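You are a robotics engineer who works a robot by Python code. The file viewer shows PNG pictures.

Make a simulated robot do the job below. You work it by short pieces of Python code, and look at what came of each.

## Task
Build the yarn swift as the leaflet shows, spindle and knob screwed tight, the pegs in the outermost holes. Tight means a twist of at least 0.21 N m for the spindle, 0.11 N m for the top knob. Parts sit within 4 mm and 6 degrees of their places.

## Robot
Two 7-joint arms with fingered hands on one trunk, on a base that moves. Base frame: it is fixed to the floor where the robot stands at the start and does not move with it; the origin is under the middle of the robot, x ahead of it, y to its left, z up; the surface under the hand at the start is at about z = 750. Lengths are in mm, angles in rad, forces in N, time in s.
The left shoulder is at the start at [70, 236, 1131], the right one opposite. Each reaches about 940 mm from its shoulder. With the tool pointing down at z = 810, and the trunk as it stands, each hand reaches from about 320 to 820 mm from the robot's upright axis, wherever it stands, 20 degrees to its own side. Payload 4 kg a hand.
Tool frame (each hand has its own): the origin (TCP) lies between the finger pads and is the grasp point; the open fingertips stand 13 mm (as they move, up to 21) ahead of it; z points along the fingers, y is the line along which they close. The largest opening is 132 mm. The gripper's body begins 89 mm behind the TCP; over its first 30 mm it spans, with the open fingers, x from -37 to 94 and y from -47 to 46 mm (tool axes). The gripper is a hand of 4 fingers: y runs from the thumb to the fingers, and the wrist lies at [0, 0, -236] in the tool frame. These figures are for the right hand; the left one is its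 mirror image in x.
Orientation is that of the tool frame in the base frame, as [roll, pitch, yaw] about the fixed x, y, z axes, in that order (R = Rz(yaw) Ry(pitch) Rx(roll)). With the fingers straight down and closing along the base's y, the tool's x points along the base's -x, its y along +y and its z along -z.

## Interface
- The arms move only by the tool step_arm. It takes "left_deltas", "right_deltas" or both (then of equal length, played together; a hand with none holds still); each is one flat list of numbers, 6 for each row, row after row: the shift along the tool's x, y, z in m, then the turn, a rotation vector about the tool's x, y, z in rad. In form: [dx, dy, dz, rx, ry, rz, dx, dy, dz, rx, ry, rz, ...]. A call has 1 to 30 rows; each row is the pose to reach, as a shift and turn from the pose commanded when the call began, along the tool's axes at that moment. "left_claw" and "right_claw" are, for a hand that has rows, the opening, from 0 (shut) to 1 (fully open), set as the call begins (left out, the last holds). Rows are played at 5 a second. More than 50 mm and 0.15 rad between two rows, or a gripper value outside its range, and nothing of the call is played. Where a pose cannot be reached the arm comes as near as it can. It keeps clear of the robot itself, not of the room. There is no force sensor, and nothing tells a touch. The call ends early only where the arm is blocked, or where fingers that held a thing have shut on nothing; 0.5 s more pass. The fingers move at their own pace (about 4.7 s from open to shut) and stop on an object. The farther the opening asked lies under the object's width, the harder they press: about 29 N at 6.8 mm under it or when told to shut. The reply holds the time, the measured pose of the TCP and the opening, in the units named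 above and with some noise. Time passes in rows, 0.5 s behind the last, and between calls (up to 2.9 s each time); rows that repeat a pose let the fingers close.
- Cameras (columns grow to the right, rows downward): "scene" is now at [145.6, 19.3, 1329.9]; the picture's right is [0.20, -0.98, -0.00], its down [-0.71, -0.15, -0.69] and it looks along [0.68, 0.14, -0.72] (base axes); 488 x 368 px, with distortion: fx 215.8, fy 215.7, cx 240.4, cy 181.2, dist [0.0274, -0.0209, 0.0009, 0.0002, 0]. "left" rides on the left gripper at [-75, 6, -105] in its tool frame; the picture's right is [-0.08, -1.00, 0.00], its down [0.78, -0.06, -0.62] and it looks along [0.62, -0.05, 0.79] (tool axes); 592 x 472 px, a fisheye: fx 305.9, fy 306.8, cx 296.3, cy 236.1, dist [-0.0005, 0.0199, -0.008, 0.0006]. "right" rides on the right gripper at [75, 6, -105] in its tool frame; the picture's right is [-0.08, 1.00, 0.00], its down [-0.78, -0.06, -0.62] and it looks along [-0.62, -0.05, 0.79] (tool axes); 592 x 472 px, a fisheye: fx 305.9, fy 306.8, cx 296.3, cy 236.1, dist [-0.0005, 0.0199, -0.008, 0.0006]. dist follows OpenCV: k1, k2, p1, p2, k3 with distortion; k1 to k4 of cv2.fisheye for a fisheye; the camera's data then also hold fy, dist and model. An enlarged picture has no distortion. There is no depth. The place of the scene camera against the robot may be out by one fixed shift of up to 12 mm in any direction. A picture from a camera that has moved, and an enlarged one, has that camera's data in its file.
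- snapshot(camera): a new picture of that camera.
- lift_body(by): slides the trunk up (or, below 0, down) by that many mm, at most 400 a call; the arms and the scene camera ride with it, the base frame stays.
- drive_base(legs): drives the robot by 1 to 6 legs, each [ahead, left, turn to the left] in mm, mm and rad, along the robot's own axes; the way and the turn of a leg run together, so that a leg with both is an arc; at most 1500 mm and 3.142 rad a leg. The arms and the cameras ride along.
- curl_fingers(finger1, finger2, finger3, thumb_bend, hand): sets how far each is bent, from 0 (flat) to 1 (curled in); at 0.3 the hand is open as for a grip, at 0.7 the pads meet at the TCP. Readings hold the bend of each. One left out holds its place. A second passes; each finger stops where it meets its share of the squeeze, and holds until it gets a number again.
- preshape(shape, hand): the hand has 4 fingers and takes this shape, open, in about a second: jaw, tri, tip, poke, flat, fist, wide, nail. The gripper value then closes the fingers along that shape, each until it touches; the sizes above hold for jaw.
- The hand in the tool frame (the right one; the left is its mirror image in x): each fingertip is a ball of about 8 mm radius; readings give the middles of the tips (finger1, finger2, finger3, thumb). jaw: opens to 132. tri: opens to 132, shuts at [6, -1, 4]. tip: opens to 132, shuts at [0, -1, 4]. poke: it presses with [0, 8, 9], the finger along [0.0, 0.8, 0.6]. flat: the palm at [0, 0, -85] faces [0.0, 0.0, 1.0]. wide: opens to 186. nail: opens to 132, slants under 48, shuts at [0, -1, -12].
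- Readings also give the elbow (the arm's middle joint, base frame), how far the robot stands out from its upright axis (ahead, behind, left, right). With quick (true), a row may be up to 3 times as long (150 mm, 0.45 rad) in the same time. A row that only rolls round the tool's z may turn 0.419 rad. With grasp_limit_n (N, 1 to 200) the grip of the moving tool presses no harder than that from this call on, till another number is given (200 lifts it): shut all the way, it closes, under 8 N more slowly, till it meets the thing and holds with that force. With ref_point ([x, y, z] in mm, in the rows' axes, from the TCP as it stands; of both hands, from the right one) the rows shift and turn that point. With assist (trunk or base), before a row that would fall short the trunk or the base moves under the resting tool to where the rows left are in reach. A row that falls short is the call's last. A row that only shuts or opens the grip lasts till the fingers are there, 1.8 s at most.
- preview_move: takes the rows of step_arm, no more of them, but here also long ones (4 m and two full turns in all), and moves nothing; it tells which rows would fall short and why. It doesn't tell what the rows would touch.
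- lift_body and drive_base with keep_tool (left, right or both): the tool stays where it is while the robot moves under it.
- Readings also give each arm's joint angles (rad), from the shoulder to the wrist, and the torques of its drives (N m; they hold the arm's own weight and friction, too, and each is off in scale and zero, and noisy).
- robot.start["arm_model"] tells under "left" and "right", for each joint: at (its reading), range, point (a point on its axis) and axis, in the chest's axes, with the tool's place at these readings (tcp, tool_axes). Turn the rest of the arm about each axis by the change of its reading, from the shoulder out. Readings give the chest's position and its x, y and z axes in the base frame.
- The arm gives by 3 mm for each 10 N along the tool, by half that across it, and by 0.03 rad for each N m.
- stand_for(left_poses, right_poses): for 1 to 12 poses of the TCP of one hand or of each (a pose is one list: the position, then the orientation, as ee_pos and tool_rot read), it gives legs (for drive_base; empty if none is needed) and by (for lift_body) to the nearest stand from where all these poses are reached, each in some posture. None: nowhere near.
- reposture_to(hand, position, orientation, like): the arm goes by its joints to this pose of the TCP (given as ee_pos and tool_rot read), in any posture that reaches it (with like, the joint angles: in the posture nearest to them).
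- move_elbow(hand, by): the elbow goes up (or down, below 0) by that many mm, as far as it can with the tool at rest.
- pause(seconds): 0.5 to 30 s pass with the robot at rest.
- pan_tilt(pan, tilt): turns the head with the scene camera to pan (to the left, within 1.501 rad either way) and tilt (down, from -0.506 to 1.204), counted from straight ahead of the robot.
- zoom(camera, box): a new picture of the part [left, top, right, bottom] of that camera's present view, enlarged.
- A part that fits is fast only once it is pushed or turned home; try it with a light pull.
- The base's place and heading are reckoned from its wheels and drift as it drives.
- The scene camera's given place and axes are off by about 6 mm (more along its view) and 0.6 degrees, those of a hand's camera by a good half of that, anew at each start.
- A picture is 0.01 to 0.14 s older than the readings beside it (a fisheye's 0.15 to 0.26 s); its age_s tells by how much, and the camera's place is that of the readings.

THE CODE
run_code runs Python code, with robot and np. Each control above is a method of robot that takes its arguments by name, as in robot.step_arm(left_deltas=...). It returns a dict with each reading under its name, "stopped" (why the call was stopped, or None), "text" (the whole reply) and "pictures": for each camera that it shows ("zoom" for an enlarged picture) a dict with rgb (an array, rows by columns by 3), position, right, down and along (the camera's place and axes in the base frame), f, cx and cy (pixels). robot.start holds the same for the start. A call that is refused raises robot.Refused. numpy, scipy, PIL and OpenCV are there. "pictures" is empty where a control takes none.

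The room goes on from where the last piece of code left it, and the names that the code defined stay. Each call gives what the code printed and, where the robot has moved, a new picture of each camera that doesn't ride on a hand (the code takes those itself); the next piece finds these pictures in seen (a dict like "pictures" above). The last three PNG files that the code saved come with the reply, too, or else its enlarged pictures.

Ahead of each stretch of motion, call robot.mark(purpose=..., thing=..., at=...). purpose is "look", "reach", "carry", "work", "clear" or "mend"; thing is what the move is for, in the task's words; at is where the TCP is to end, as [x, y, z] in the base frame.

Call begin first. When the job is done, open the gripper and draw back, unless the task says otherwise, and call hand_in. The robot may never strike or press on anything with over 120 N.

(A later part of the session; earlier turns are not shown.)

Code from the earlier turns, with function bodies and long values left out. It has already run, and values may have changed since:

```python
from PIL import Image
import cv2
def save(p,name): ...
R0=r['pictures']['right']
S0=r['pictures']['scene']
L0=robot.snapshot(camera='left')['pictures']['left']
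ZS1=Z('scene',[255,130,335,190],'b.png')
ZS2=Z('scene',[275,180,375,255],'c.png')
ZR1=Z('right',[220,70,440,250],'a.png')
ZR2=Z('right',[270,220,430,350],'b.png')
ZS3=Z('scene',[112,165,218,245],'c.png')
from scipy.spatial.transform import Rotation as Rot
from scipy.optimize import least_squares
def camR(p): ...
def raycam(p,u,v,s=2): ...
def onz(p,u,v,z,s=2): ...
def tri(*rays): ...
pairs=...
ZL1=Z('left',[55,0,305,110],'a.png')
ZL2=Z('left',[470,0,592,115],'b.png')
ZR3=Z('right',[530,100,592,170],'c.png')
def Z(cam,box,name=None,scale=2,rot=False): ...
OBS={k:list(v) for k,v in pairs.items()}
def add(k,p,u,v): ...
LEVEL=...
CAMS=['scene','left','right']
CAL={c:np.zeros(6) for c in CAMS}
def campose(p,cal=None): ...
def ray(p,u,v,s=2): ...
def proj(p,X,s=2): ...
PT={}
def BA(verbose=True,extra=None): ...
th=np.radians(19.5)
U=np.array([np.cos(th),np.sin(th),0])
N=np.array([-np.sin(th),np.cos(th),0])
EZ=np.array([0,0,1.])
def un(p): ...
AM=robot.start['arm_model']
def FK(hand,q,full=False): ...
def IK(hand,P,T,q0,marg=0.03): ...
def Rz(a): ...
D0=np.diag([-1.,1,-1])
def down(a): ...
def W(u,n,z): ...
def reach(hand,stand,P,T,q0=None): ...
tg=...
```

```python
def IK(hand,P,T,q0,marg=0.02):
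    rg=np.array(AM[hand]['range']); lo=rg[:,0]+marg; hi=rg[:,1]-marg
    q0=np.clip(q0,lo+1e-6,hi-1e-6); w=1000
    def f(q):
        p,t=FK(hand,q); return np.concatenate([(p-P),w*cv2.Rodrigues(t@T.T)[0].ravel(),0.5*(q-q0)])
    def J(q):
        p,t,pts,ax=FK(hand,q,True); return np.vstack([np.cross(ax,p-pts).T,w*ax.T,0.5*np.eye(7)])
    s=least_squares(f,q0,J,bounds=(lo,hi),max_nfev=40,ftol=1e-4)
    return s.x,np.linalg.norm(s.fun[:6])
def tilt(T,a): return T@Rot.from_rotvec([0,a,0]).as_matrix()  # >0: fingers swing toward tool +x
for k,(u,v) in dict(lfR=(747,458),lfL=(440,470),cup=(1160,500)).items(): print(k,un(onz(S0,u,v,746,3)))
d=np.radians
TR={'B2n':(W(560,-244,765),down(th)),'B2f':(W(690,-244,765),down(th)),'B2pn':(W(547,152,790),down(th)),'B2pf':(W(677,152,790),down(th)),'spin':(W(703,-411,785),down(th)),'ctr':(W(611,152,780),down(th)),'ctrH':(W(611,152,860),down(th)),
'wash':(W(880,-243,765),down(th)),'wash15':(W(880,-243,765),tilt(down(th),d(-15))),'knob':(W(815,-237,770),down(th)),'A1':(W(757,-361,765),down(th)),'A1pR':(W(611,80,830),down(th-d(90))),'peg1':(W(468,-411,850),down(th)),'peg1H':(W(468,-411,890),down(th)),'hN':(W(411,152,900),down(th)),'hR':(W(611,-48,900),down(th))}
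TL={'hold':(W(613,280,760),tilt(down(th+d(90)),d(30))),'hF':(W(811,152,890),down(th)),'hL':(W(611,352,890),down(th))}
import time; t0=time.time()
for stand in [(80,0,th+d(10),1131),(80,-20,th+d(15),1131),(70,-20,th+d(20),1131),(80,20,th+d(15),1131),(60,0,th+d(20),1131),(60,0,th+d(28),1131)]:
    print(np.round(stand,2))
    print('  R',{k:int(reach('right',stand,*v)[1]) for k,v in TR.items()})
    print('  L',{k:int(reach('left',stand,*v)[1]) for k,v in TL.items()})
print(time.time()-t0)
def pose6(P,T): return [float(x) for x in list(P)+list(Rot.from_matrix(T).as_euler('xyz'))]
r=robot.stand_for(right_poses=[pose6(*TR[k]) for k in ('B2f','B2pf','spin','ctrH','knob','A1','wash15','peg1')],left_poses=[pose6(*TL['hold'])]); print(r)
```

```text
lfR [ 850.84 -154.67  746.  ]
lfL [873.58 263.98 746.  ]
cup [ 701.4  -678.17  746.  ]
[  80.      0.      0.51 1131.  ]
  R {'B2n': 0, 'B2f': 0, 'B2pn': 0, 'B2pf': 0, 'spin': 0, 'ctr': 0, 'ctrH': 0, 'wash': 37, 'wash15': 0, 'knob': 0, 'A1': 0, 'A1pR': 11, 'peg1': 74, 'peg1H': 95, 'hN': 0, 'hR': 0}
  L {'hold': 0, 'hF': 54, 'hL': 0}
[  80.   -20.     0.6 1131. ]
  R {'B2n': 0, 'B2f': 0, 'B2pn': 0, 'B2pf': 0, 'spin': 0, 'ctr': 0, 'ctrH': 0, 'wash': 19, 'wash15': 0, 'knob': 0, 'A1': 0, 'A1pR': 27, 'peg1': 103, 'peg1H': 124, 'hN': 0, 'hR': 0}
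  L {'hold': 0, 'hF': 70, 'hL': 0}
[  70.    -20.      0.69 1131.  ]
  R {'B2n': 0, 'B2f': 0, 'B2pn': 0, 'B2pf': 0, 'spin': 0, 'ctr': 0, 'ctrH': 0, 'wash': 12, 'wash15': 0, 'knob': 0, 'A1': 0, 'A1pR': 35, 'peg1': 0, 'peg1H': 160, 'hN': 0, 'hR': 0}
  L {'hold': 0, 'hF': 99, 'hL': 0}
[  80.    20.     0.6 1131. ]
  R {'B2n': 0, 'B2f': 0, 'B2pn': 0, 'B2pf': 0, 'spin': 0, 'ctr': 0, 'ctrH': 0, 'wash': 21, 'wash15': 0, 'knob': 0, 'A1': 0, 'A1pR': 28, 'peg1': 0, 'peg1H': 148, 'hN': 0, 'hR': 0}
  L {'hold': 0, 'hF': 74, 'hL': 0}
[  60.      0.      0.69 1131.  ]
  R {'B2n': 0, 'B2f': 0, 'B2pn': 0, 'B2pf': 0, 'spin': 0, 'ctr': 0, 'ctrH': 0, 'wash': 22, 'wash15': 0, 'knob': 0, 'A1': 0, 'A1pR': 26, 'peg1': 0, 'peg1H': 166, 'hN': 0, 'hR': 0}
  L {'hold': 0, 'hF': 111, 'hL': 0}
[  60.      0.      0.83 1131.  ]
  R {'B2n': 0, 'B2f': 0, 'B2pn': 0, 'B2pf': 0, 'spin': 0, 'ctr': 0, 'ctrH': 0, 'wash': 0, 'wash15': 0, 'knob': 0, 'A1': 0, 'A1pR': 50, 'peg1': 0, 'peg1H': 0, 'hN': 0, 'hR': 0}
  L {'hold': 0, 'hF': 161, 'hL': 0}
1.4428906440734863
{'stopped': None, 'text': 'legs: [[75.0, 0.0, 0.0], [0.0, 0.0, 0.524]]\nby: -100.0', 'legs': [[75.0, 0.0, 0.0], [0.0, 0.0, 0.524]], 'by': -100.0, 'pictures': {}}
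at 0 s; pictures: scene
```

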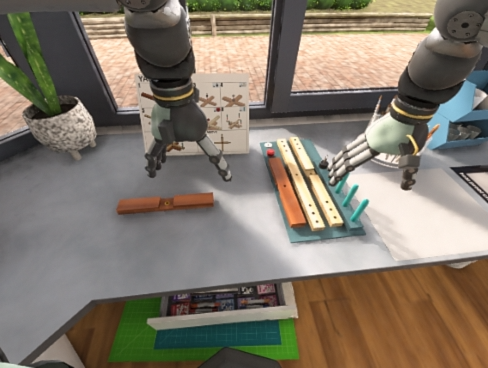

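```python
TR['A1pL']=(W(612,224,840),down(th+d(90))); TR['A1pL0']=(W(612,224,805),down(th+d(90))); TR['A2pf']=(W(672,152,840),down(th)); TR['B2pf0']=(W(672,152,762),down(th)); TR['knobH']=(W(815,-237,830),down(th))
def margin(h,stand,P,T):
    c=W(stand[0],stand[1],stand[3]); sh=c+Rz(stand[2])@np.array([66,236 if h=='left' else -236,0]); e=P-sh; e[2]=0; e/=np.linalg.norm(e)
    return int(150-reach(h,stand,P+150*e,T)[1])
for stand in [(70,0,th+d(15),1131),(70,10,th+d(20),1131),(65,15,th+d(20),1131),(60,10,th+d(25),1131),(65,15,th+d(20),1070)]:
    print(np.round(stand,2))
    print('  R',{k:margin('right',stand,*TR[k]) for k in ('B2pf0','spin','ctr','wash','wash15','knob','A1','A1pL','A1pL0','A2pf')})
    print('  L',{k:margin('left',stand,*v) for k,v in TL.items()})
    print('  q',[reach('right',stand,*TR[k]) for k in ('B2f','ctr')])
```

```text
[  70.     0.     0.6 1131. ]
  R {'B2pf0': 60, 'spin': 110, 'ctr': 106, 'wash': -22, 'wash15': 52, 'knob': 39, 'A1': 76, 'A1pL': 49, 'A1pL0': 47, 'A2pf': 64}
  L {'hold': 125, 'hF': -73, 'hL': 105}
  q [(array([ 1.84,  0.94, -2.17,  1.58, -1.2 ,  0.16,  0.88]), np.float64(0.015821697797893258)), (array([ 1.71,  0.05, -1.94,  1.29, -1.26,  0.24,  1.51]), np.float64(0.0034769124322215545))]
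[  70.     10.      0.69 1131.  ]
  R {'B2pf0': 86, 'spin': 117, 'ctr': 133, 'wash': -6, 'wash15': 69, 'knob': 55, 'A1': 87, 'A1pL': 87, 'A1pL0': 86, 'A2pf': 89}
  L {'hold': 107, 'hF': -95, 'hL': 88}
  q [(array([ 1.91,  1.1 , -2.23,  1.65, -1.21,  0.13,  0.87]), np.float64(0.013202825005363723)), (array([ 1.72,  0.22, -1.94,  1.44, -1.25,  0.19,  1.58]), np.float64(0.003638780047131583))]
[  65.     15.      0.69 1131.  ]
  R {'B2pf0': 85, 'spin': 111, 'ctr': 133, 'wash': -11, 'wash15': 63, 'knob': 50, 'A1': 81, 'A1pL': 88, 'A1pL0': 87, 'A2pf': 88}
  L {'hold': 104, 'hF': -101, 'hL': 85}
  q [(array([ 1.91,  1.1 , -2.24,  1.62, -1.21,  0.14,  0.85]), np.float64(0.001064296434307496)), (array([ 1.72,  0.23, -1.95,  1.44, -1.25,  0.19,  1.57]), np.float64(0.0035172180091140124))]
[  60.     10.      0.78 1131.  ]
  R {'B2pf0': 98, 'spin': 117, 'ctr': 146, 'wash': -1, 'wash15': 74, 'knob': 60, 'A1': 89, 'A1pL': 101, 'A1pL0': 100, 'A2pf': 101}
  L {'hold': 78, 'hF': -133, 'hL': 60}
  q [(array([ 1.97,  1.23, -2.27,  1.66, -1.24,  0.1 ,  0.84]), np.float64(0.000640041748135082)), (array([ 1.76,  0.34, -1.99,  1.52, -1.22,  0.2 ,  1.62]), np.float64(0.0007974852180883347))]
[  65.     15.      0.69 1070.  ]
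  R {'B2pf0': 88, 'spin': 105, 'ctr': 134, 'wash': -12, 'wash15': 65, 'knob': 48, 'A1': 78, 'A1pL': 86, 'A1pL0': 88, 'A2pf': 84}
  L {'hold': 113, 'hF': -105, 'hL': 75}
  q [(array([ 2.04,  1.11, -2.21,  1.65, -1.34,  0.19,  0.84]), np.float64(0.0005310171748400569)), (array([ 1.85,  0.23, -1.94,  1.48, -1.29,  0.3 ,  1.59]), np.float64(0.0009952256280133017))]
at 0 s; pictures: none, as the robot has not moved
```

```python
ST={}
def upd(r):
    for k,v in r.items():
        if k not in('pictures','text'): ST[k]=v
    return r
upd(robot.start)
def meas(h): return np.array(ST[h+'_ee_pos'],float),Rot.from_euler('xyz',ST[h+'_tool_rot']).as_matrix()
robot.mark(purpose='reach',thing='second base bar',at=[592,196,990])
r=upd(robot.drive_base(legs=[[65,0,0.637]])); print(r['text'])
robot.mark(purpose='look',thing='parts of the yarn swift',at=[592,196,990])
r=upd(robot.pan_tilt(pan=-0.42,tilt=0.85)); print(r['text'])
S1=r['pictures']['scene']; Image.fromarray(S1['rgb']).resize((1464,1104),Image.LANCZOS).save('a.png')
def snap(cam,name=None,scale=2):
    r=robot.snapshot(camera=cam); p=r['pictures'][cam]; p['cam']=cam
    if name:
        im=Image.fromarray(p['rgb']); im.resize((int(im.width*scale),int(im.height*scale)),Image.LANCZOS).save(name)
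    return p
R1=snap('right','b.png',1); L1=snap('left','c.png',1)
print(robot.snapshot(camera='left').keys())
```

```text
clock: 2.4
left_ee_pos: [311.6, 432.1, 1021.1]
left_tool_rot: [-3.139, -0.001, -2.528]
left_finger_gap: 131.7
left_shape: jaw
left_bend: [0.3, 0.3, 0.3, 0.3]
left_fingertips: [[-22.9, 74.1, 4.8], [-0.2, 74.4, 5.5], [22.8, 73.6, 4.9], [-0.5, -76.3, 4.3]]
left_joint angles: [2.361, 0.667, -1.925, 2.03, -1.459, 0.614, -1.859]
left_joint torques: [21.58, -2.57, 7.6, -5.59, 0.18, -0.26, -0.02]
left_elbow: [45.9, 532.0, 1330.2]
right_ee_pos: [595.7, 181.3, 992.1]
right_tool_rot: [-3.138, 0.001, -2.529]
right_finger_gap: 132.1
right_shape: jaw
right_bend: [0.3, 0.3, 0.3, 0.3]
right_fingertips: [[23.3, 74.6, 4.7], [0.1, 74.1, 4.7], [-23.2, 73.6, 4.6], [0.2, -75.2, 5.1]]
right_joint angles: [2.197, 0.543, -1.962, 1.703, -1.459, 0.522, 1.086]
right_joint torques: [15.33, -3.08, 4.25, -5.01, -0.02, 0.25, 0.09]
right_elbow: [558.1, -107.8, 1302.7]
trunk travel left (down, up): [-610.0, 330.0]
robot x, y, heading: [61.9, 19.0, 0.619]
stands out: [582.0, 289.0, 510.0, 461.0]
chest position: [55.4, 23.6, 1131.7]
chest axes: [[0.8175, 0.576, 0.0018], [-0.5759, 0.8175, -0.0056], [-0.0047, 0.0035, 1.0]]
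head pan, tilt: [0.206, 0.803]
clock: 3.8
left_ee_pos: [311.1, 431.9, 1021.3]
left_tool_rot: [-3.139, -0.001, -2.528]
left_finger_gap: 131.7
left_shape: jaw
left_bend: [0.3, 0.3, 0.3, 0.3]
left_fingertips: [[-22.9, 74.1, 4.8], [-0.2, 74.4, 5.5], [22.8, 73.6, 4.9], [-0.5, -76.3, 4.3]]
left_joint angles: [2.361, 0.668, -1.925, 2.03, -1.459, 0.614, -1.859]
left_joint torques: [22.07, -2.53, 7.02, -5.82, 0.1, -0.19, 0.06]
left_elbow: [45.9, 532.0, 1330.2]
right_ee_pos: [593.3, 181.3, 992.1]
right_tool_rot: [-3.138, 0.001, -2.529]
right_finger_gap: 132.1
right_shape: jaw
right_bend: [0.3, 0.3, 0.3, 0.3]
right_fingertips: [[23.3, 74.6, 4.7], [0.1, 74.1, 4.7], [-23.2, 73.6, 4.6], [0.2, -75.2, 5.1]]
right_joint angles: [2.197, 0.543, -1.962, 1.705, -1.459, 0.522, 1.087]
right_joint torques: [15.75, -2.63, 4.15, -4.69, -0.07, 0.18, 0.01]
right_elbow: [554.8, -107.9, 1307.7]
trunk travel left (down, up): [-610.0, 330.0]
robot x, y, heading: [61.8, 18.9, 0.618]
stands out: [582.0, 289.0, 511.0, 461.0]
chest position: [55.0, 23.5, 1131.7]
chest axes: [[0.8177, 0.5757, 0.0022], [-0.5757, 0.8177, -0.0058], [-0.0051, 0.0035, 1.0]]
head pan, tilt: [-0.419, 0.85]
Traceback (most recent call last):
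  File "code12", line 13, in <module>
    S1=r['pictures']['scene']; Image.fromarray(S1['rgb']).resize((1464,1104),Image.LANCZOS).save('a.png')
       ~~~~~~~~~~~~~^^^^^^^^^
KeyError: 'scene'
at 4 s; pictures: scene
```

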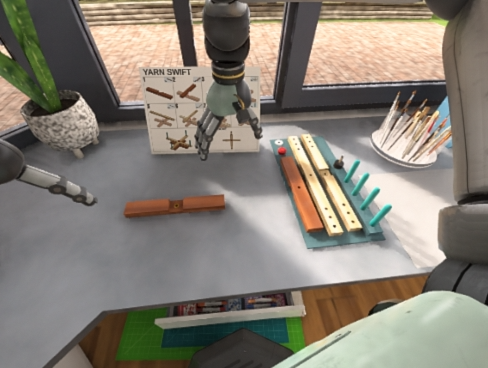

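```python
def snap(cam,name=None,scale=2):
    r=robot.snapshot(camera=cam); p=r['pictures'][cam]; p['cam']=cam
    if name:
        im=Image.fromarray(p['rgb']); im.resize((int(im.width*scale),int(im.height*scale)),Image.LANCZOS).save(name)
    return p
R1=snap('right','b.png',1); L1=snap('left','c.png',1)
r=robot.snapshot(camera='left'); print(r.keys(),r['text'])
p=Z('scene',[138,64,222,130],'a.png')
for i in range(3):
    p=snap('right'); print(p['position'],p['along']*100)
p=snap('scene'); print(p['position'],p['along']*100)
```

```text
dict_keys(['stopped', 'text', 'taken', 'pictures']) taken
[ 528.5  144.1 1097.1] [ 53.09  31.38 -78.72]
[ 528.5  144.1 1097.1] [ 53.09  31.38 -78.72]
[ 528.5  144.1 1097.1] [ 53.09  31.38 -78.72]
[ 183.3   70.2 1327.3] [ 65.12  12.45 -74.86]
at 4 s; pictures: b.png, c.png, a.png
```

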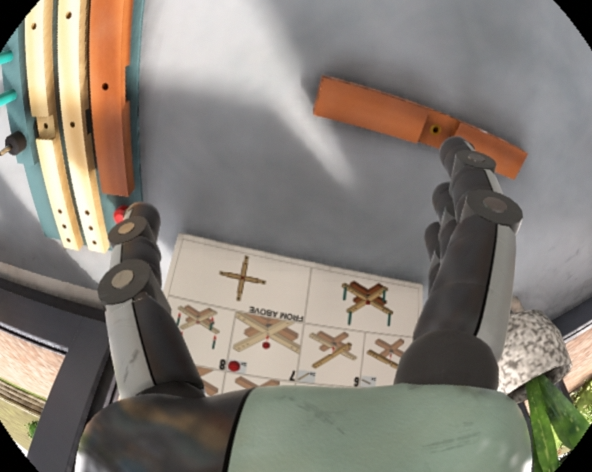

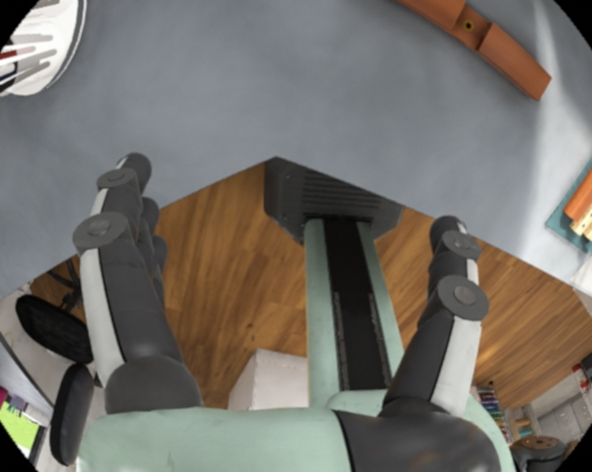

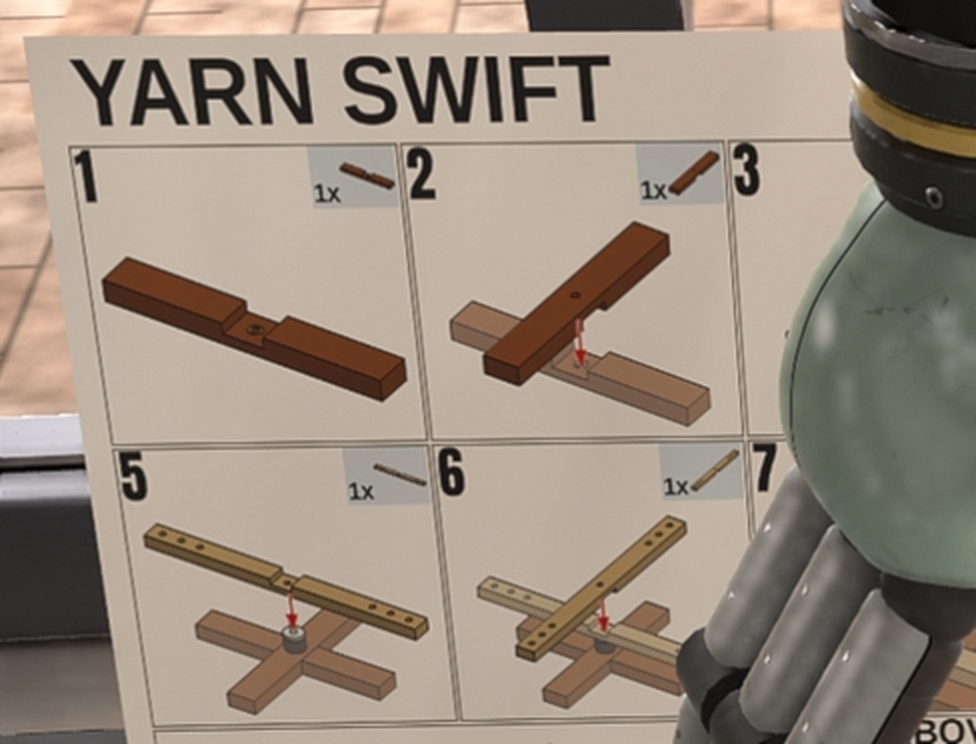

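```python
Ra=Z('right',[305,60,535,190],'a.png'); Rb=Z('right',[30,10,150,250],'b.png'); La=Z('left',[410,0,560,110],'c.png')
Sa=Z('scene',[120,170,230,245]); Sb=Z('scene',[265,128,355,195]); Sc=Z('scene',[285,170,400,255])
```

```text
at 4 s; pictures: a.png, b.png, c.png
```

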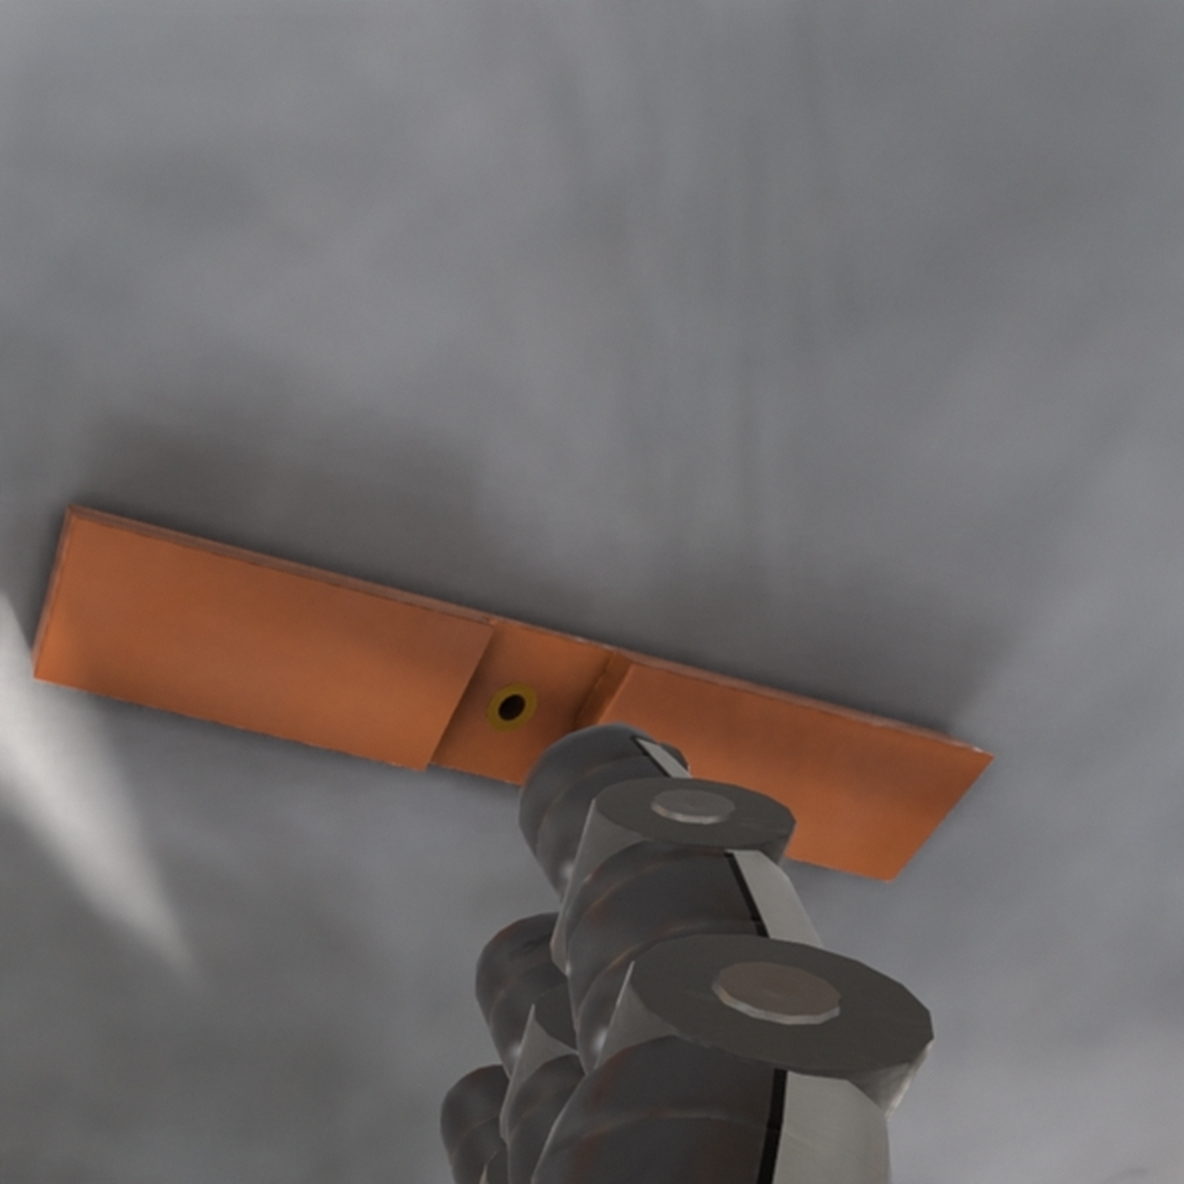

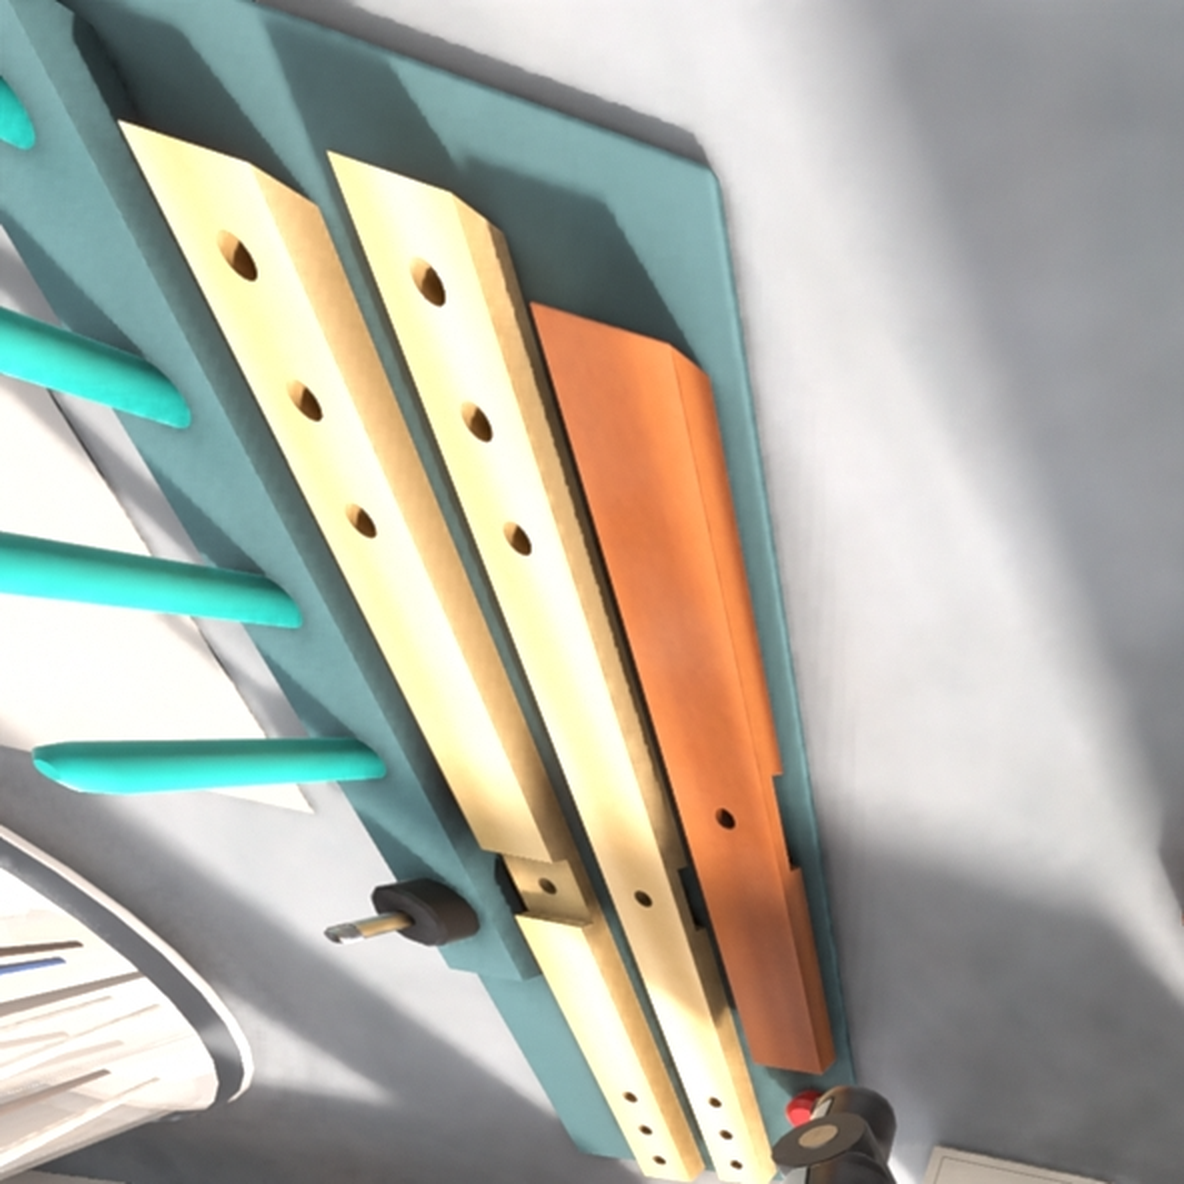

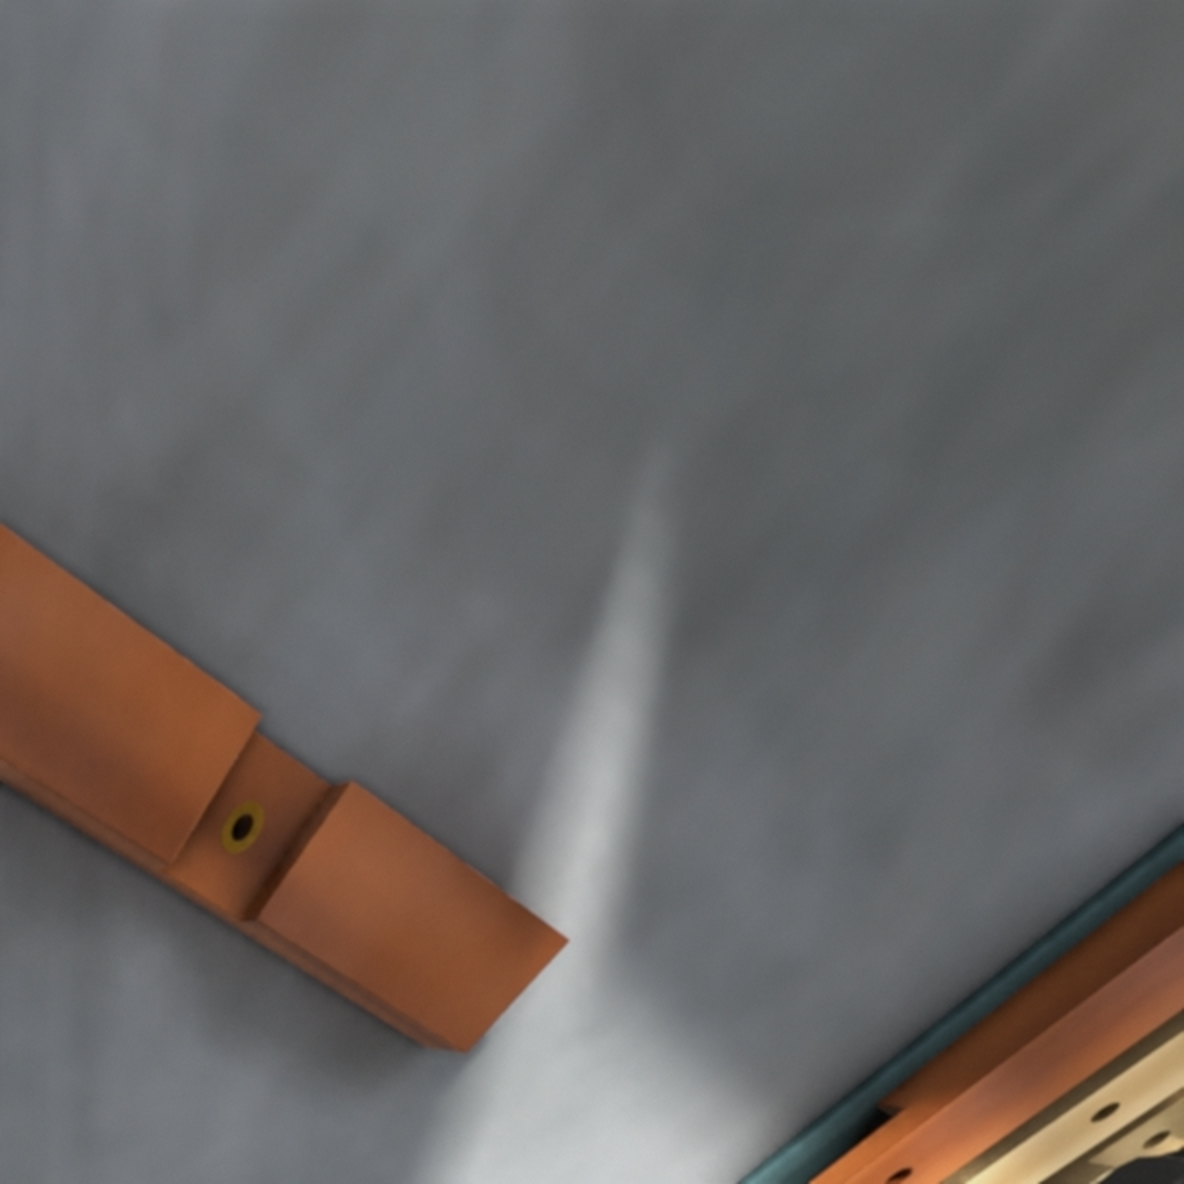

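```python
def show(p,name,scale=2,pts=None,lines=None):
    im=cv2.resize(p['rgb'],None,fx=scale,fy=scale,interpolation=cv2.INTER_LANCZOS4).copy()
    if pts is not None:
        for uv in np.atleast_2d(proj(p,np.array(pts),scale)):
            if np.abs(uv).max()<1e4: cv2.drawMarker(im,tuple(int(round(x)) for x in uv),(0,0,255),cv2.MARKER_CROSS,9,1)
    for L in (lines or []):
        uv=proj(p,np.array(L),scale)
        if np.abs(uv).max()<1e5: cv2.polylines(im,[np.round(uv*8).astype(np.int32)],False,(0,255,0),1,cv2.LINE_AA,3)
    Image.fromarray(im).save(name)
for p,n in ((Sa,'a.png'),(Sb,'b.png'),(Sc,'c.png')): show(p,n,pts=list(PT.values()))
```

```text
at 4 s; pictures: a.png, b.png, c.png
```

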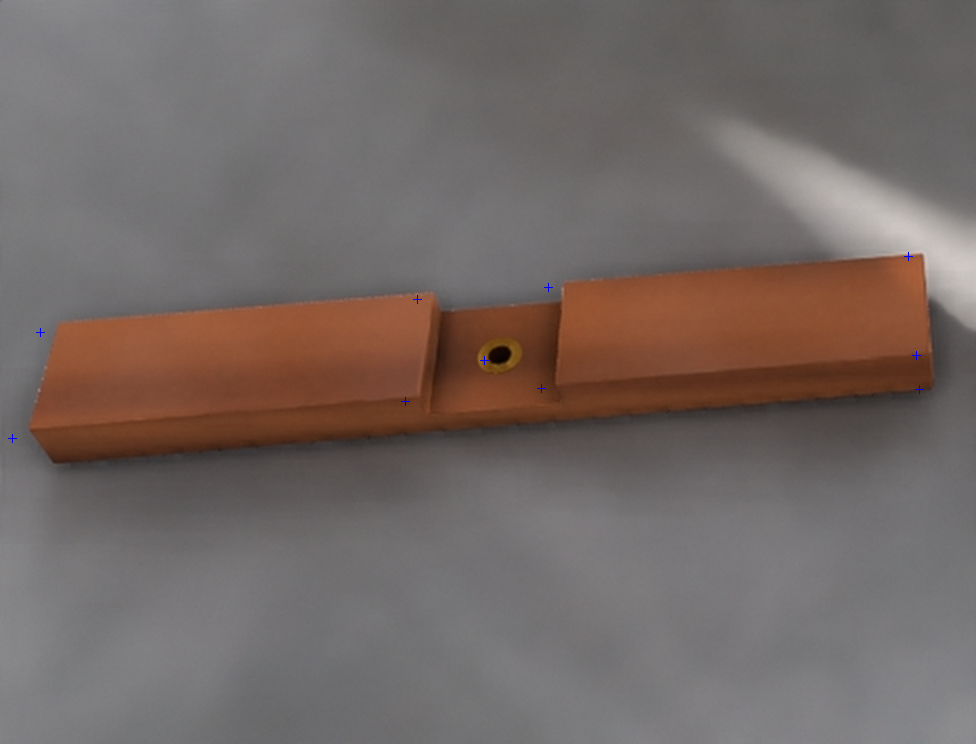

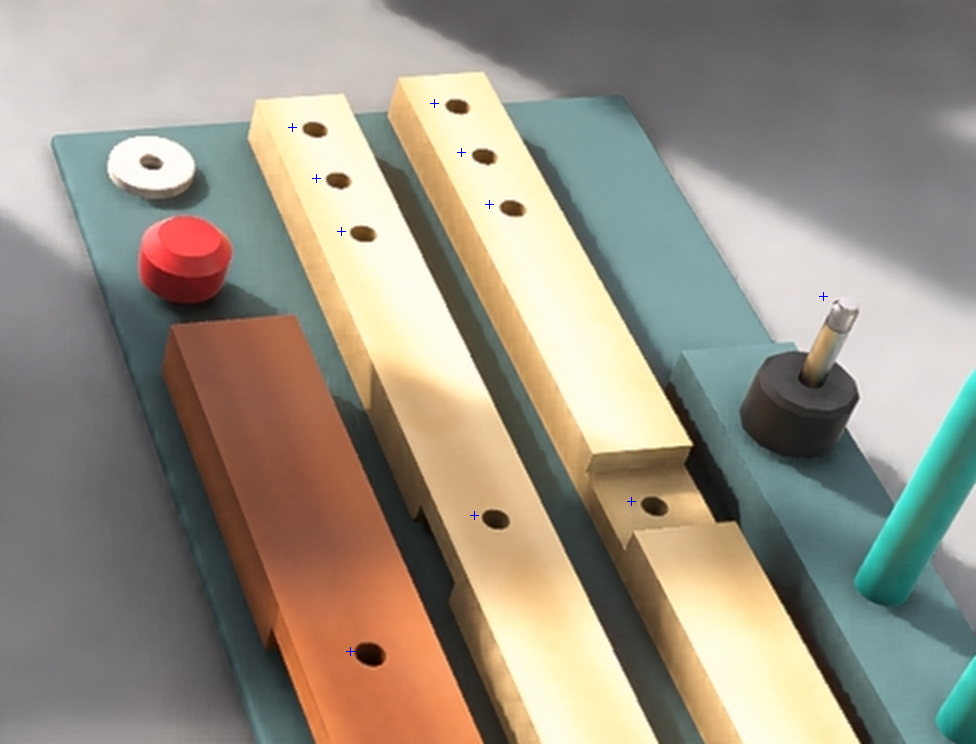

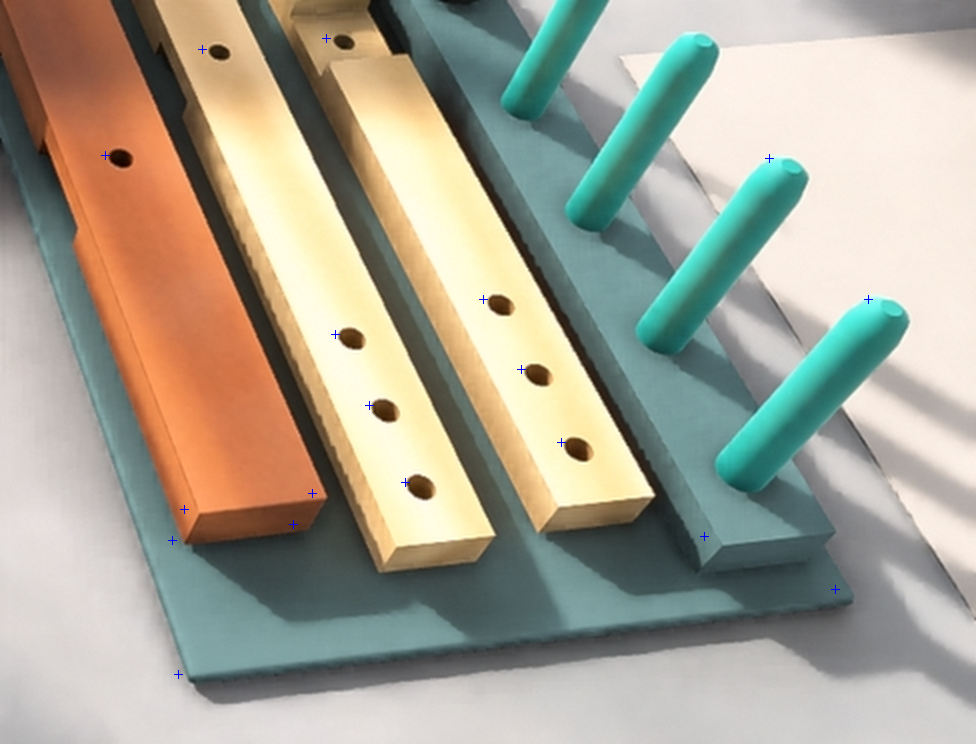

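```python
for k in OBS:
    for p,u,v in OBS[k]: p['ep']=0
EP=1
def Z(cam,box,name=None,scale=2):
    p=robot.zoom(camera=cam,box=[int(round(b)) for b in box])['pictures']['zoom']; p['cam']=cam; p['ep']=EP
    if cam!='scene': p['tool']=meas(cam)
    if name: show(p,name,scale)
    return p
for p in (Ra,Rb,La,Sa,Sb,Sc): p['ep']=1
def addm(p,**kw):
    for k,(u,v) in kw.items(): add(k,p,u,v)
addm(Ra,B1hole=(512,707),B1fr=(35,678),B1nr=(72,515),B1nl=(994,756),B1fl=(890,881),B1n_nr=(494,627),B1n_fr=(425,771),B1n_nl=(632,665))
addm(Rb,A1n1=(238,255),A1n2=(305,400),A1n3=(361,521),A2n1=(428,281),A2n2=(477,421),A2n3=(518,538),B2hole=(725,818),A2c=(643,898),A1c=(547,885),A1f3=(629,1097),A1f2=(645,1130),A1f1=(659,1160),A2f3=(714,1102),A2f2=(725,1134),A2f1=(736,1164),B2c2=(531,303),B2c1=(669,344),B2f1=(821,1073),B2f2=(754,1061))
addm(La,B1hole=(242,827),B1n_fl=(261,716),B1n_fr=(351,782),B1n_nl=(174,861),B1n_nr=(257,918),B1fr=(569,940),B1nr=(467,1052),A2c=(1105,1111),A1c=(1157,1139))
addm(Sa,B1hole=(500,355),B1fl=(59,323),B1nl=(30,429),B1fr=(922,253),B1nr=(929,352),B1n_fl=(432,292),B1n_fr=(563,283),B1n_nl=(419,395),B1n_nr=(556,384))
addm(Sb,A2f1=(314,129),A2f2=(338,180),A2f3=(363,233),A1f1=(457,106),A1f2=(484,156),A1f3=(512,208),A2c=(495,519),A1c=(654,506),B2hole=(370,654),B2f1=(171,325),B2f2=(298,316),sptop=(846,303))
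addm(Sc,A2n1=(420,487),A2n2=(385,410),A2n3=(351,338),A1n1=(578,449),A1n2=(538,374),A1n3=(500,304),B2c1=(199,514),B2c2=(327,497),peg1top=(891,309),peg2top=(791,166),rackc=(722,545))
OBS.pop('matc2'); LEVEL[1]+=['B2f1','B2f2']
def BA(verbose=True,extra=None):
    names=[k for k in OBS if len(OBS[k])>1 or any(k in L for L in LEVEL)]
    idx={k:i for i,k in enumerate(names)}
    X0=np.array([PT[k] if k in PT else (tri(*[ray(*a) for a in OBS[k]])[0] if len(OBS[k])>1 else onz(*OBS[k][0],780)) for k in names])
    views={}; ob=[]
    for k in names:
        for p,u,v in OBS[k]:
            key=(p['cam'],)+tuple(np.round(p['position'],1))+tuple(np.round(p['right'],4))
            if key not in views: views[key]=(len(views),p)
            ob.append((idx[k],views[key][0],raycam(p,u,v),p['f']))
    V=[p for _,p in views.values()]; nv=len(V)
    Vo=np.array([p['position'] for p in V],float); VR=np.array([camR(p) for p in V]); Vc=np.array([CAMS.index(p['cam']) for p in V]); Ve=np.array([p['ep'] for p in V])
    oi=np.array([o[0] for o in ob]); ov=np.array([o[1] for o in ob]); od=np.array([o[2] for o in ob]); sg=np.array([np.hypot(0.4/o[3],0.0003) for o in ob])
    pri=np.array([[8,8,10,.01,.01,.01],[2.5,2.5,3,.005,.005,.005],[2.5,2.5,3,.005,.005,.005]])
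    es=np.tile([.4,.4,.4,.001,.001,.001],(nv,1)); es[(Vc==0)&(Ve!=EP),:3]=4
    n0=18+6*nv+3*EP
    def f(x,raw=False):
        c=x[:18].reshape(3,6); e=x[18:18+6*nv].reshape(nv,6); g=np.vstack([x[18+6*nv:n0].reshape(EP,3),np.zeros(3)]); X=x[n0:].reshape(-1,3)
        cc=c[Vc]+e
        o=Vo+np.einsum('nij,nj->ni',VR,cc[:,:3]); R=VR@Rot.from_rotvec(cc[:,3:]).as_matrix()
        G=Rot.from_rotvec(g[Ve,2:3]*EZ).as_matrix(); o=np.einsum('nij,nj->ni',G,o); o[:,:2]+=g[Ve,:2]; R=G@R
        q=np.einsum('ni,nij->nj',X[oi]-o[ov],R[ov]); n=np.linalg.norm(q,axis=1,keepdims=True)
        if raw: return np.linalg.norm(q/n-od,axis=1)*n[:,0]
        res=[((q/n-od)/np.hypot(sg[:,None],0.08/n)).ravel(),(c/pri).ravel(),(e/es).ravel(),(g/[5,5,.02]).ravel()]
        for L in LEVEL:
            z=X[[idx[k] for k in L if k in idx],2]; res.append((z-z.mean())/0.1)
        if extra: res.append(np.array(extra({k:X[i] for k,i in idx.items()})))
        return np.concatenate(res)
    x0=np.concatenate([np.concatenate([CAL[c] for c in CAMS]),np.zeros(6*nv+3*EP),X0.ravel()])
    s=least_squares(f,x0,x_scale='jac',max_nfev=8); s=least_squares(f,s.x,x_scale='jac',loss='soft_l1',f_scale=2,max_nfev=15)
    cov=np.linalg.inv(s.jac.T@s.jac); sd=np.sqrt(np.diag(cov))
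    for i,c in enumerate(CAMS):
        CAL[c]=s.x[6*i:6*i+6]; print(c,CAL[c][:3],np.degrees(CAL[c][3:]),'sd',sd[6*i:6*i+3],np.degrees(sd[6*i+3:6*i+6]))
    print('drift',s.x[18+6*nv:n0].reshape(-1,3)*[1,1,57.3])
    X=s.x[n0:].reshape(-1,3); sx=sd[n0:].reshape(-1,3); rr=f(s.x,True)
    for k,i in idx.items():
        PT[k]=X[i]
        if verbose is True or (verbose and any(k.startswith(v) for v in verbose)): print(k,un(X[i]),'sd',sx[i],'maxres %.2f'%rr[oi==i].max())
    print('cost',s.cost,'n',len(ob),'max res',rr.max(),names[oi[rr.argmax()]])
BA()
```

```text
scene [-5.19  0.38 11.9 ] [-0.43  0.09 -0.62] sd [2.41 2.14 3.13] [0.1  0.15 0.15]
left [-0.1  -1.43 -0.91] [0.17 0.11 0.01] sd [2.12 2.14 2.11] [0.2  0.13 0.16]
right [-0.36 -0.79 -2.73] [-0.17  0.1   0.11] sd [2.14 1.93 2.18] [0.09 0.13 0.15]
drift [[ 0.73 -0.22 -0.55]]
B2hole [ 622.2  -249.81  774.73] sd [3.03 2.98 3.31] maxres 0.10
A2n1 [ 474.29 -306.63  770.56] sd [2.59 3.51 3.35] maxres 0.21
A2n2 [ 504.27 -306.92  770.57] sd [2.69 3.47 3.35] maxres 0.23
A2n3 [ 534.32 -307.29  770.56] sd [2.8  3.43 3.35] maxres 0.21
A1n1 [ 481.09 -366.26  770.56] sd [2.78 3.88 3.35] maxres 0.24
A1n2 [ 511.06 -366.59  770.56] sd [2.88 3.84 3.35] maxres 0.29
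A1n3 [ 541.07 -366.88  770.56] sd [3.   3.79 3.35] maxres 0.35
A2c [ 674.11 -309.12  770.56] sd [3.46 3.28 3.35] maxres 0.38
A1c [ 680.77 -367.92  761.49] sd [3.72 3.63 3.46] maxres 0.28
A2f1 [ 873.61 -311.47  770.56] sd [4.7  3.22 3.35] maxres 0.16
A2f2 [ 843.63 -311.16  770.56] sd [4.5  3.22 3.35] maxres 0.29
A2f3 [ 813.78 -310.78  770.57] sd [4.3  3.22 3.35] maxres 0.18
A1f1 [ 880.58 -369.46  770.56] sd [4.92 3.53 3.35] maxres 0.16
A1f2 [ 850.6  -369.17  770.56] sd [4.72 3.54 3.35] maxres 0.33
A1f3 [ 820.66 -368.97  770.56] sd [4.52 3.54 3.35] maxres 0.51
sptop [ 700.19 -417.95  827.07] sd [4.03 3.92 3.13] maxres 0.28
peg1top [ 464.97 -415.43  867.99] sd [2.9  4.23 2.93] maxres 0.44
peg2top [ 520.03 -416.26  867.98] sd [3.11 4.14 2.93] maxres 0.18
matc [ 424.05 -442.1   753.61] sd [2.86 4.5  3.47] maxres 0.47
rackc [ 440.08 -394.49  773.04] sd [2.76 4.14 3.41] maxres 0.37
B2c1 [ 472.86 -227.65  774.73] sd [2.4  3.04 3.31] maxres 0.37
B2c2 [ 472.53 -271.72  774.73] sd [2.51 3.3  3.32] maxres 0.47
B2b1 [ 472.69 -228.76  753.63] sd [2.41 3.05 3.47] maxres 0.31
B2b2 [ 472.62 -271.64  753.63] sd [2.52 3.31 3.47] maxres 0.76
B1hole [613.09 145.57 758.46] sd [2.23 1.94 3.44] maxres 0.38
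B1fl [638.84 294.33 768.61] sd [2.25 2.53 3.35] maxres 0.50
B1nl [595.69 295.17 768.63] sd [2.12 2.44 3.35] maxres 0.37
B1fr [630.57  -4.44 768.61] sd [2.52 1.95 3.35] maxres 0.39
B1nr [587.22  -3.46 768.61] sd [2.33 1.94 3.35] maxres 0.69
B1n_fl [635.36 167.47 768.62] sd [2.3  2.02 3.35] maxres 0.41
B1n_fr [634.11 122.51 768.61] sd [2.33 1.92 3.35] maxres 0.67
B1n_nl [592.68 168.64 768.6 ] sd [2.13 1.95 3.35] maxres 0.71
B1n_nr [591.15 123.44 768.61] sd [2.16 1.87 3.35] maxres 0.34
B1nrb [587.1   -3.63 747.65] sd [2.38 2.   3.54] maxres 0.12
B2f1 [ 771.06 -228.26  774.73] sd [3.84 2.8  3.32] maxres 0.20
B2f2 [ 770.06 -272.36  774.72] sd [3.96 3.04 3.32] maxres 1.12
cost 36.456291707811474 n 148 max res 1.11765006855499 B2f2
at 4 s; pictures: none, as the robot has not moved
```

```python
from scipy.spatial.transform import Slerp
CMD={h:meas(h) for h in('left','right')}
def plan(start,wps,v=42,w=0.13,blend=60,ease=True,n=None,roll=0.38):
    P=[start[0]]+[np.array(x[0],float) for x in wps]; T=[start[1]]
    for x in wps: T.append(T[-1] if x[1] is None else x[1])
    sl=Slerp(np.arange(len(P)),Rot.from_matrix(T)); P=np.array(P)
    Q=np.hstack([P,np.arange(len(P))[:,None]]); L=np.linalg.norm(np.diff(P,axis=0),axis=1)+1e-6
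    pts=[Q[0]]; tt=np.linspace(0,1,60)[1:]
    for i in range(1,len(Q)):
        a=pts[-1]
        if i<len(Q)-1:
            b=min(blend,L[i-1]*.45,L[i]*.45); q0=Q[i]+(Q[i-1]-Q[i])*b/L[i-1]; q1=Q[i]+(Q[i+1]-Q[i])*b/L[i]
            pts+=[a+(q0-a)*t for t in tt]+[(1-t)**2*q0+2*t*(1-t)*Q[i]+t*t*q1 for t in tt]
        else: pts+=[a+(Q[i]-a)*t for t in tt]
    pts=np.array(pts); Rs=sl(np.clip(pts[:,3],0,len(P)-1))
    c=np.maximum(np.linalg.norm(np.diff(pts[:,:3],axis=0),axis=1)/v,(Rs[:-1].inv()*Rs[1:]).magnitude()/w)+1e-9
    s=np.concatenate([[0],np.cumsum(c)])
    def prof(m): 
        k=np.arange(m); return np.minimum(1,np.minimum((k+1)/2.5,(m-k)/3.)) if ease else np.ones(m)
    m=1
    while prof(m).sum()<s[-1]: m+=1
    if n: m=max(m,n)
    ss=np.cumsum(prof(m)); ss=ss/ss[-1]*s[-1]
    out=np.array([np.interp(ss,s,pts[:,j]) for j in range(4)]).T
    return [(o[:3],sl(np.clip(o[3],0,len(P)-1)).as_matrix()) for o in out]
def rows(h,poses):
    P0,T0=CMD[h]; o=[]
    for P,T in poses: o+=list(T0.T@(P-P0)/1000)+list(Rot.from_matrix(T0.T@T).as_rotvec())
    return [float(x) for x in o]
def ori(T):
    yaw=np.degrees(np.arctan2(-T[:,1]@U,T[:,1]@N)); return np.array([yaw,np.degrees(np.arcsin(T[:,2]@U)),np.degrees(np.arcsin(T[:,2]@N))])
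def rep(h):
    P,T=meas(h)
    print(h,'t',ST['clock'],'un',un(P),'ori',ori(T),'err',un(P-CMD[h][0]),'mrad',1000*un(Rot.from_matrix(T@CMD[h][1].T).as_rotvec()),'gap',ST[h+'_finger_gap'])
    print('   q',ST[h+'_joint angles'],'tq',ST[h+'_joint torques'],'tips',ST[h+'_fingertips'])
LOG=[]
def play(right=None,left=None,rg=None,lg=None,quiet=False,**kw):
    ps={h:p for h,p in(('right',right),('left',left)) if p}; n=max(len(p) for p in ps.values())
    for h in ps: ps[h]=ps[h]+[ps[h][-1]]*(n-len(ps[h]))
    for i in range(0,n,30):
        a=dict(kw)
        for h in ps: a[h+'_deltas']=rows(h,ps[h][i:i+30])
        if i==0:
            if rg is not None: a['right_claw']=float(rg/132)
            if lg is not None: a['left_claw']=float(lg/132)
        r=upd(robot.step_arm(**a))
        for h in ps: CMD[h]=ps[h][i:i+30][-1]
        LOG.append((dict(ST),dict(CMD)))
        if r['stopped']: print('STOPPED',r['stopped']); break
    if not quiet:
        for h in ps: rep(h)
    return r
def go(right=None,left=None,rg=None,lg=None,sync=True,v=42,w=0.13,blend=60,hold=0,n=None,pre=False,**kw):
    ws={h:p for h,p in(('right',right),('left',left)) if p}
    if sync:
        for h in ws: CMD[h]=meas(h)
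    m=max(len(plan(CMD[h],ws[h],v,w,blend,n=n)) for h in ws)
    ps={h:plan(CMD[h],ws[h],v,w,blend,n=m) for h in ws}
    for h in ps: ps[h]+= [ps[h][-1]]*hold
    if pre:
        st=int(np.ceil(len(list(ps.values())[0])/30))
        print(m,'rows',robot.preview_move(**{h+'_deltas':rows(h,ps[h][::-1][::st][::-1]) for h in ps})['text']); return
    return play(rg=rg,lg=lg,**ps,**kw)
def dirof(a,b): e=b-a; e[2]=0; return e/np.linalg.norm(e)
def yawof(e): return np.arctan2(e[1],e[0])
eB2=dirof((PT['B2c1']+PT['B2c2'])/2,(PT['B2f1']+PT['B2f2'])/2)
eB1=dirof((PT['B1fr']+PT['B1nr'])/2,(PT['B1fl']+PT['B1nl'])/2)
print(np.degrees(yawof(eB2)-th),np.degrees(yawof(eB1)-th))
gB2=PT['B2hole']+62*eB2; gB2[2]=815
gL=PT['B1hole']+125*eB1; gL[2]=805; TLh=tilt(down(yawof(eB1)),d(30))
print(un(TLh[:,2]))
go(right=[(gB2+EZ*70,down(yawof(eB2))),(gB2,None)],left=[(gL+EZ*50,TLh),(gL,None)],pre=True)
```

```text
-0.12063631832512611 88.39451714960809
[-0.01 -0.5  -0.87]
14 rows every row is in reach
left fingertips at the last pose, as now bent (base frame): [[418.0, 455.0, 788.0], [424.0, 436.0, 800.0], [430.0, 417.0, 811.0], [567.0, 483.0, 801.0]]
right fingertips at the last pose, as now bent (base frame): [[684.0, 55.0, 808.0], [706.0, 63.0, 808.0], [728.0, 70.0, 808.0], [755.0, -78.0, 808.0]]
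at 4 s; pictures: scene
```

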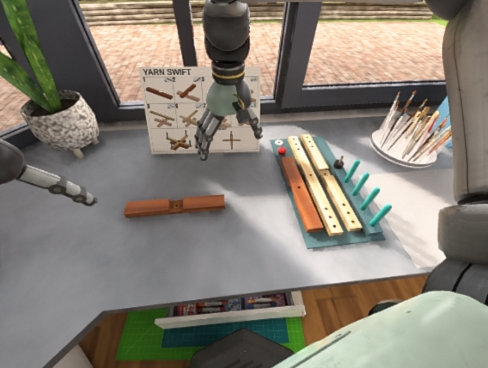

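```python
def mark(purpose,thing,at): robot.mark(purpose=purpose,thing=thing,at=[float(x) for x in at])
mark('reach','base bars',gB2)
upd(robot.preshape(shape='tip',hand='left'))
r=go(right=[(gB2+EZ*70,down(yawof(eB2))),(gB2,None)],left=[(gL+EZ*50,TLh),(gL,None)],rg=54,lg=62)
print(r['pictures'].keys())
R2=snap('right','a.png'); L2=snap('left','b.png')
```

```text
right t 8.6 un [ 685.88 -252.11  811.6 ] ori [ 0.01 -0.11  0.32] err [ 1.68 -2.17 -3.4 ] mrad [5.59 1.99 2.35] gap 54.4
   q [2.023, 0.958, -2.292, 1.616, -1.215, 0.25, 0.88] tq [14.55, -7.05, 4.13, -3.06, -0.11, 0.25, 0.05] tips [[22.7, 35.2, 5.3], [0.3, 34.7, 5.4], [-23.1, 34.5, 4.9], [0.3, -36.5, 4.4]]
left t 8.6 un [620.15 271.35 805.3 ] ori [ 88.18  -0.94 -29.95] err [3.56 0.84 0.3 ] mrad [ 0.61  0.5  -3.82] gap 62.1
   q [1.702, 0.476, -2.002, 1.223, -0.977, 0.689, -0.986] tq [32.87, 0.02, 8.28, -2.63, 0.46, 0.07, 0.07] tips [[-22.7, 101.8, -11.1], [-0.3, 39.3, 5.3], [23.3, 102.3, -10.9], [-0.6, -41.3, 4.4]]
dict_keys([])
at 9 s; pictures: scene, a.png, b.png
```

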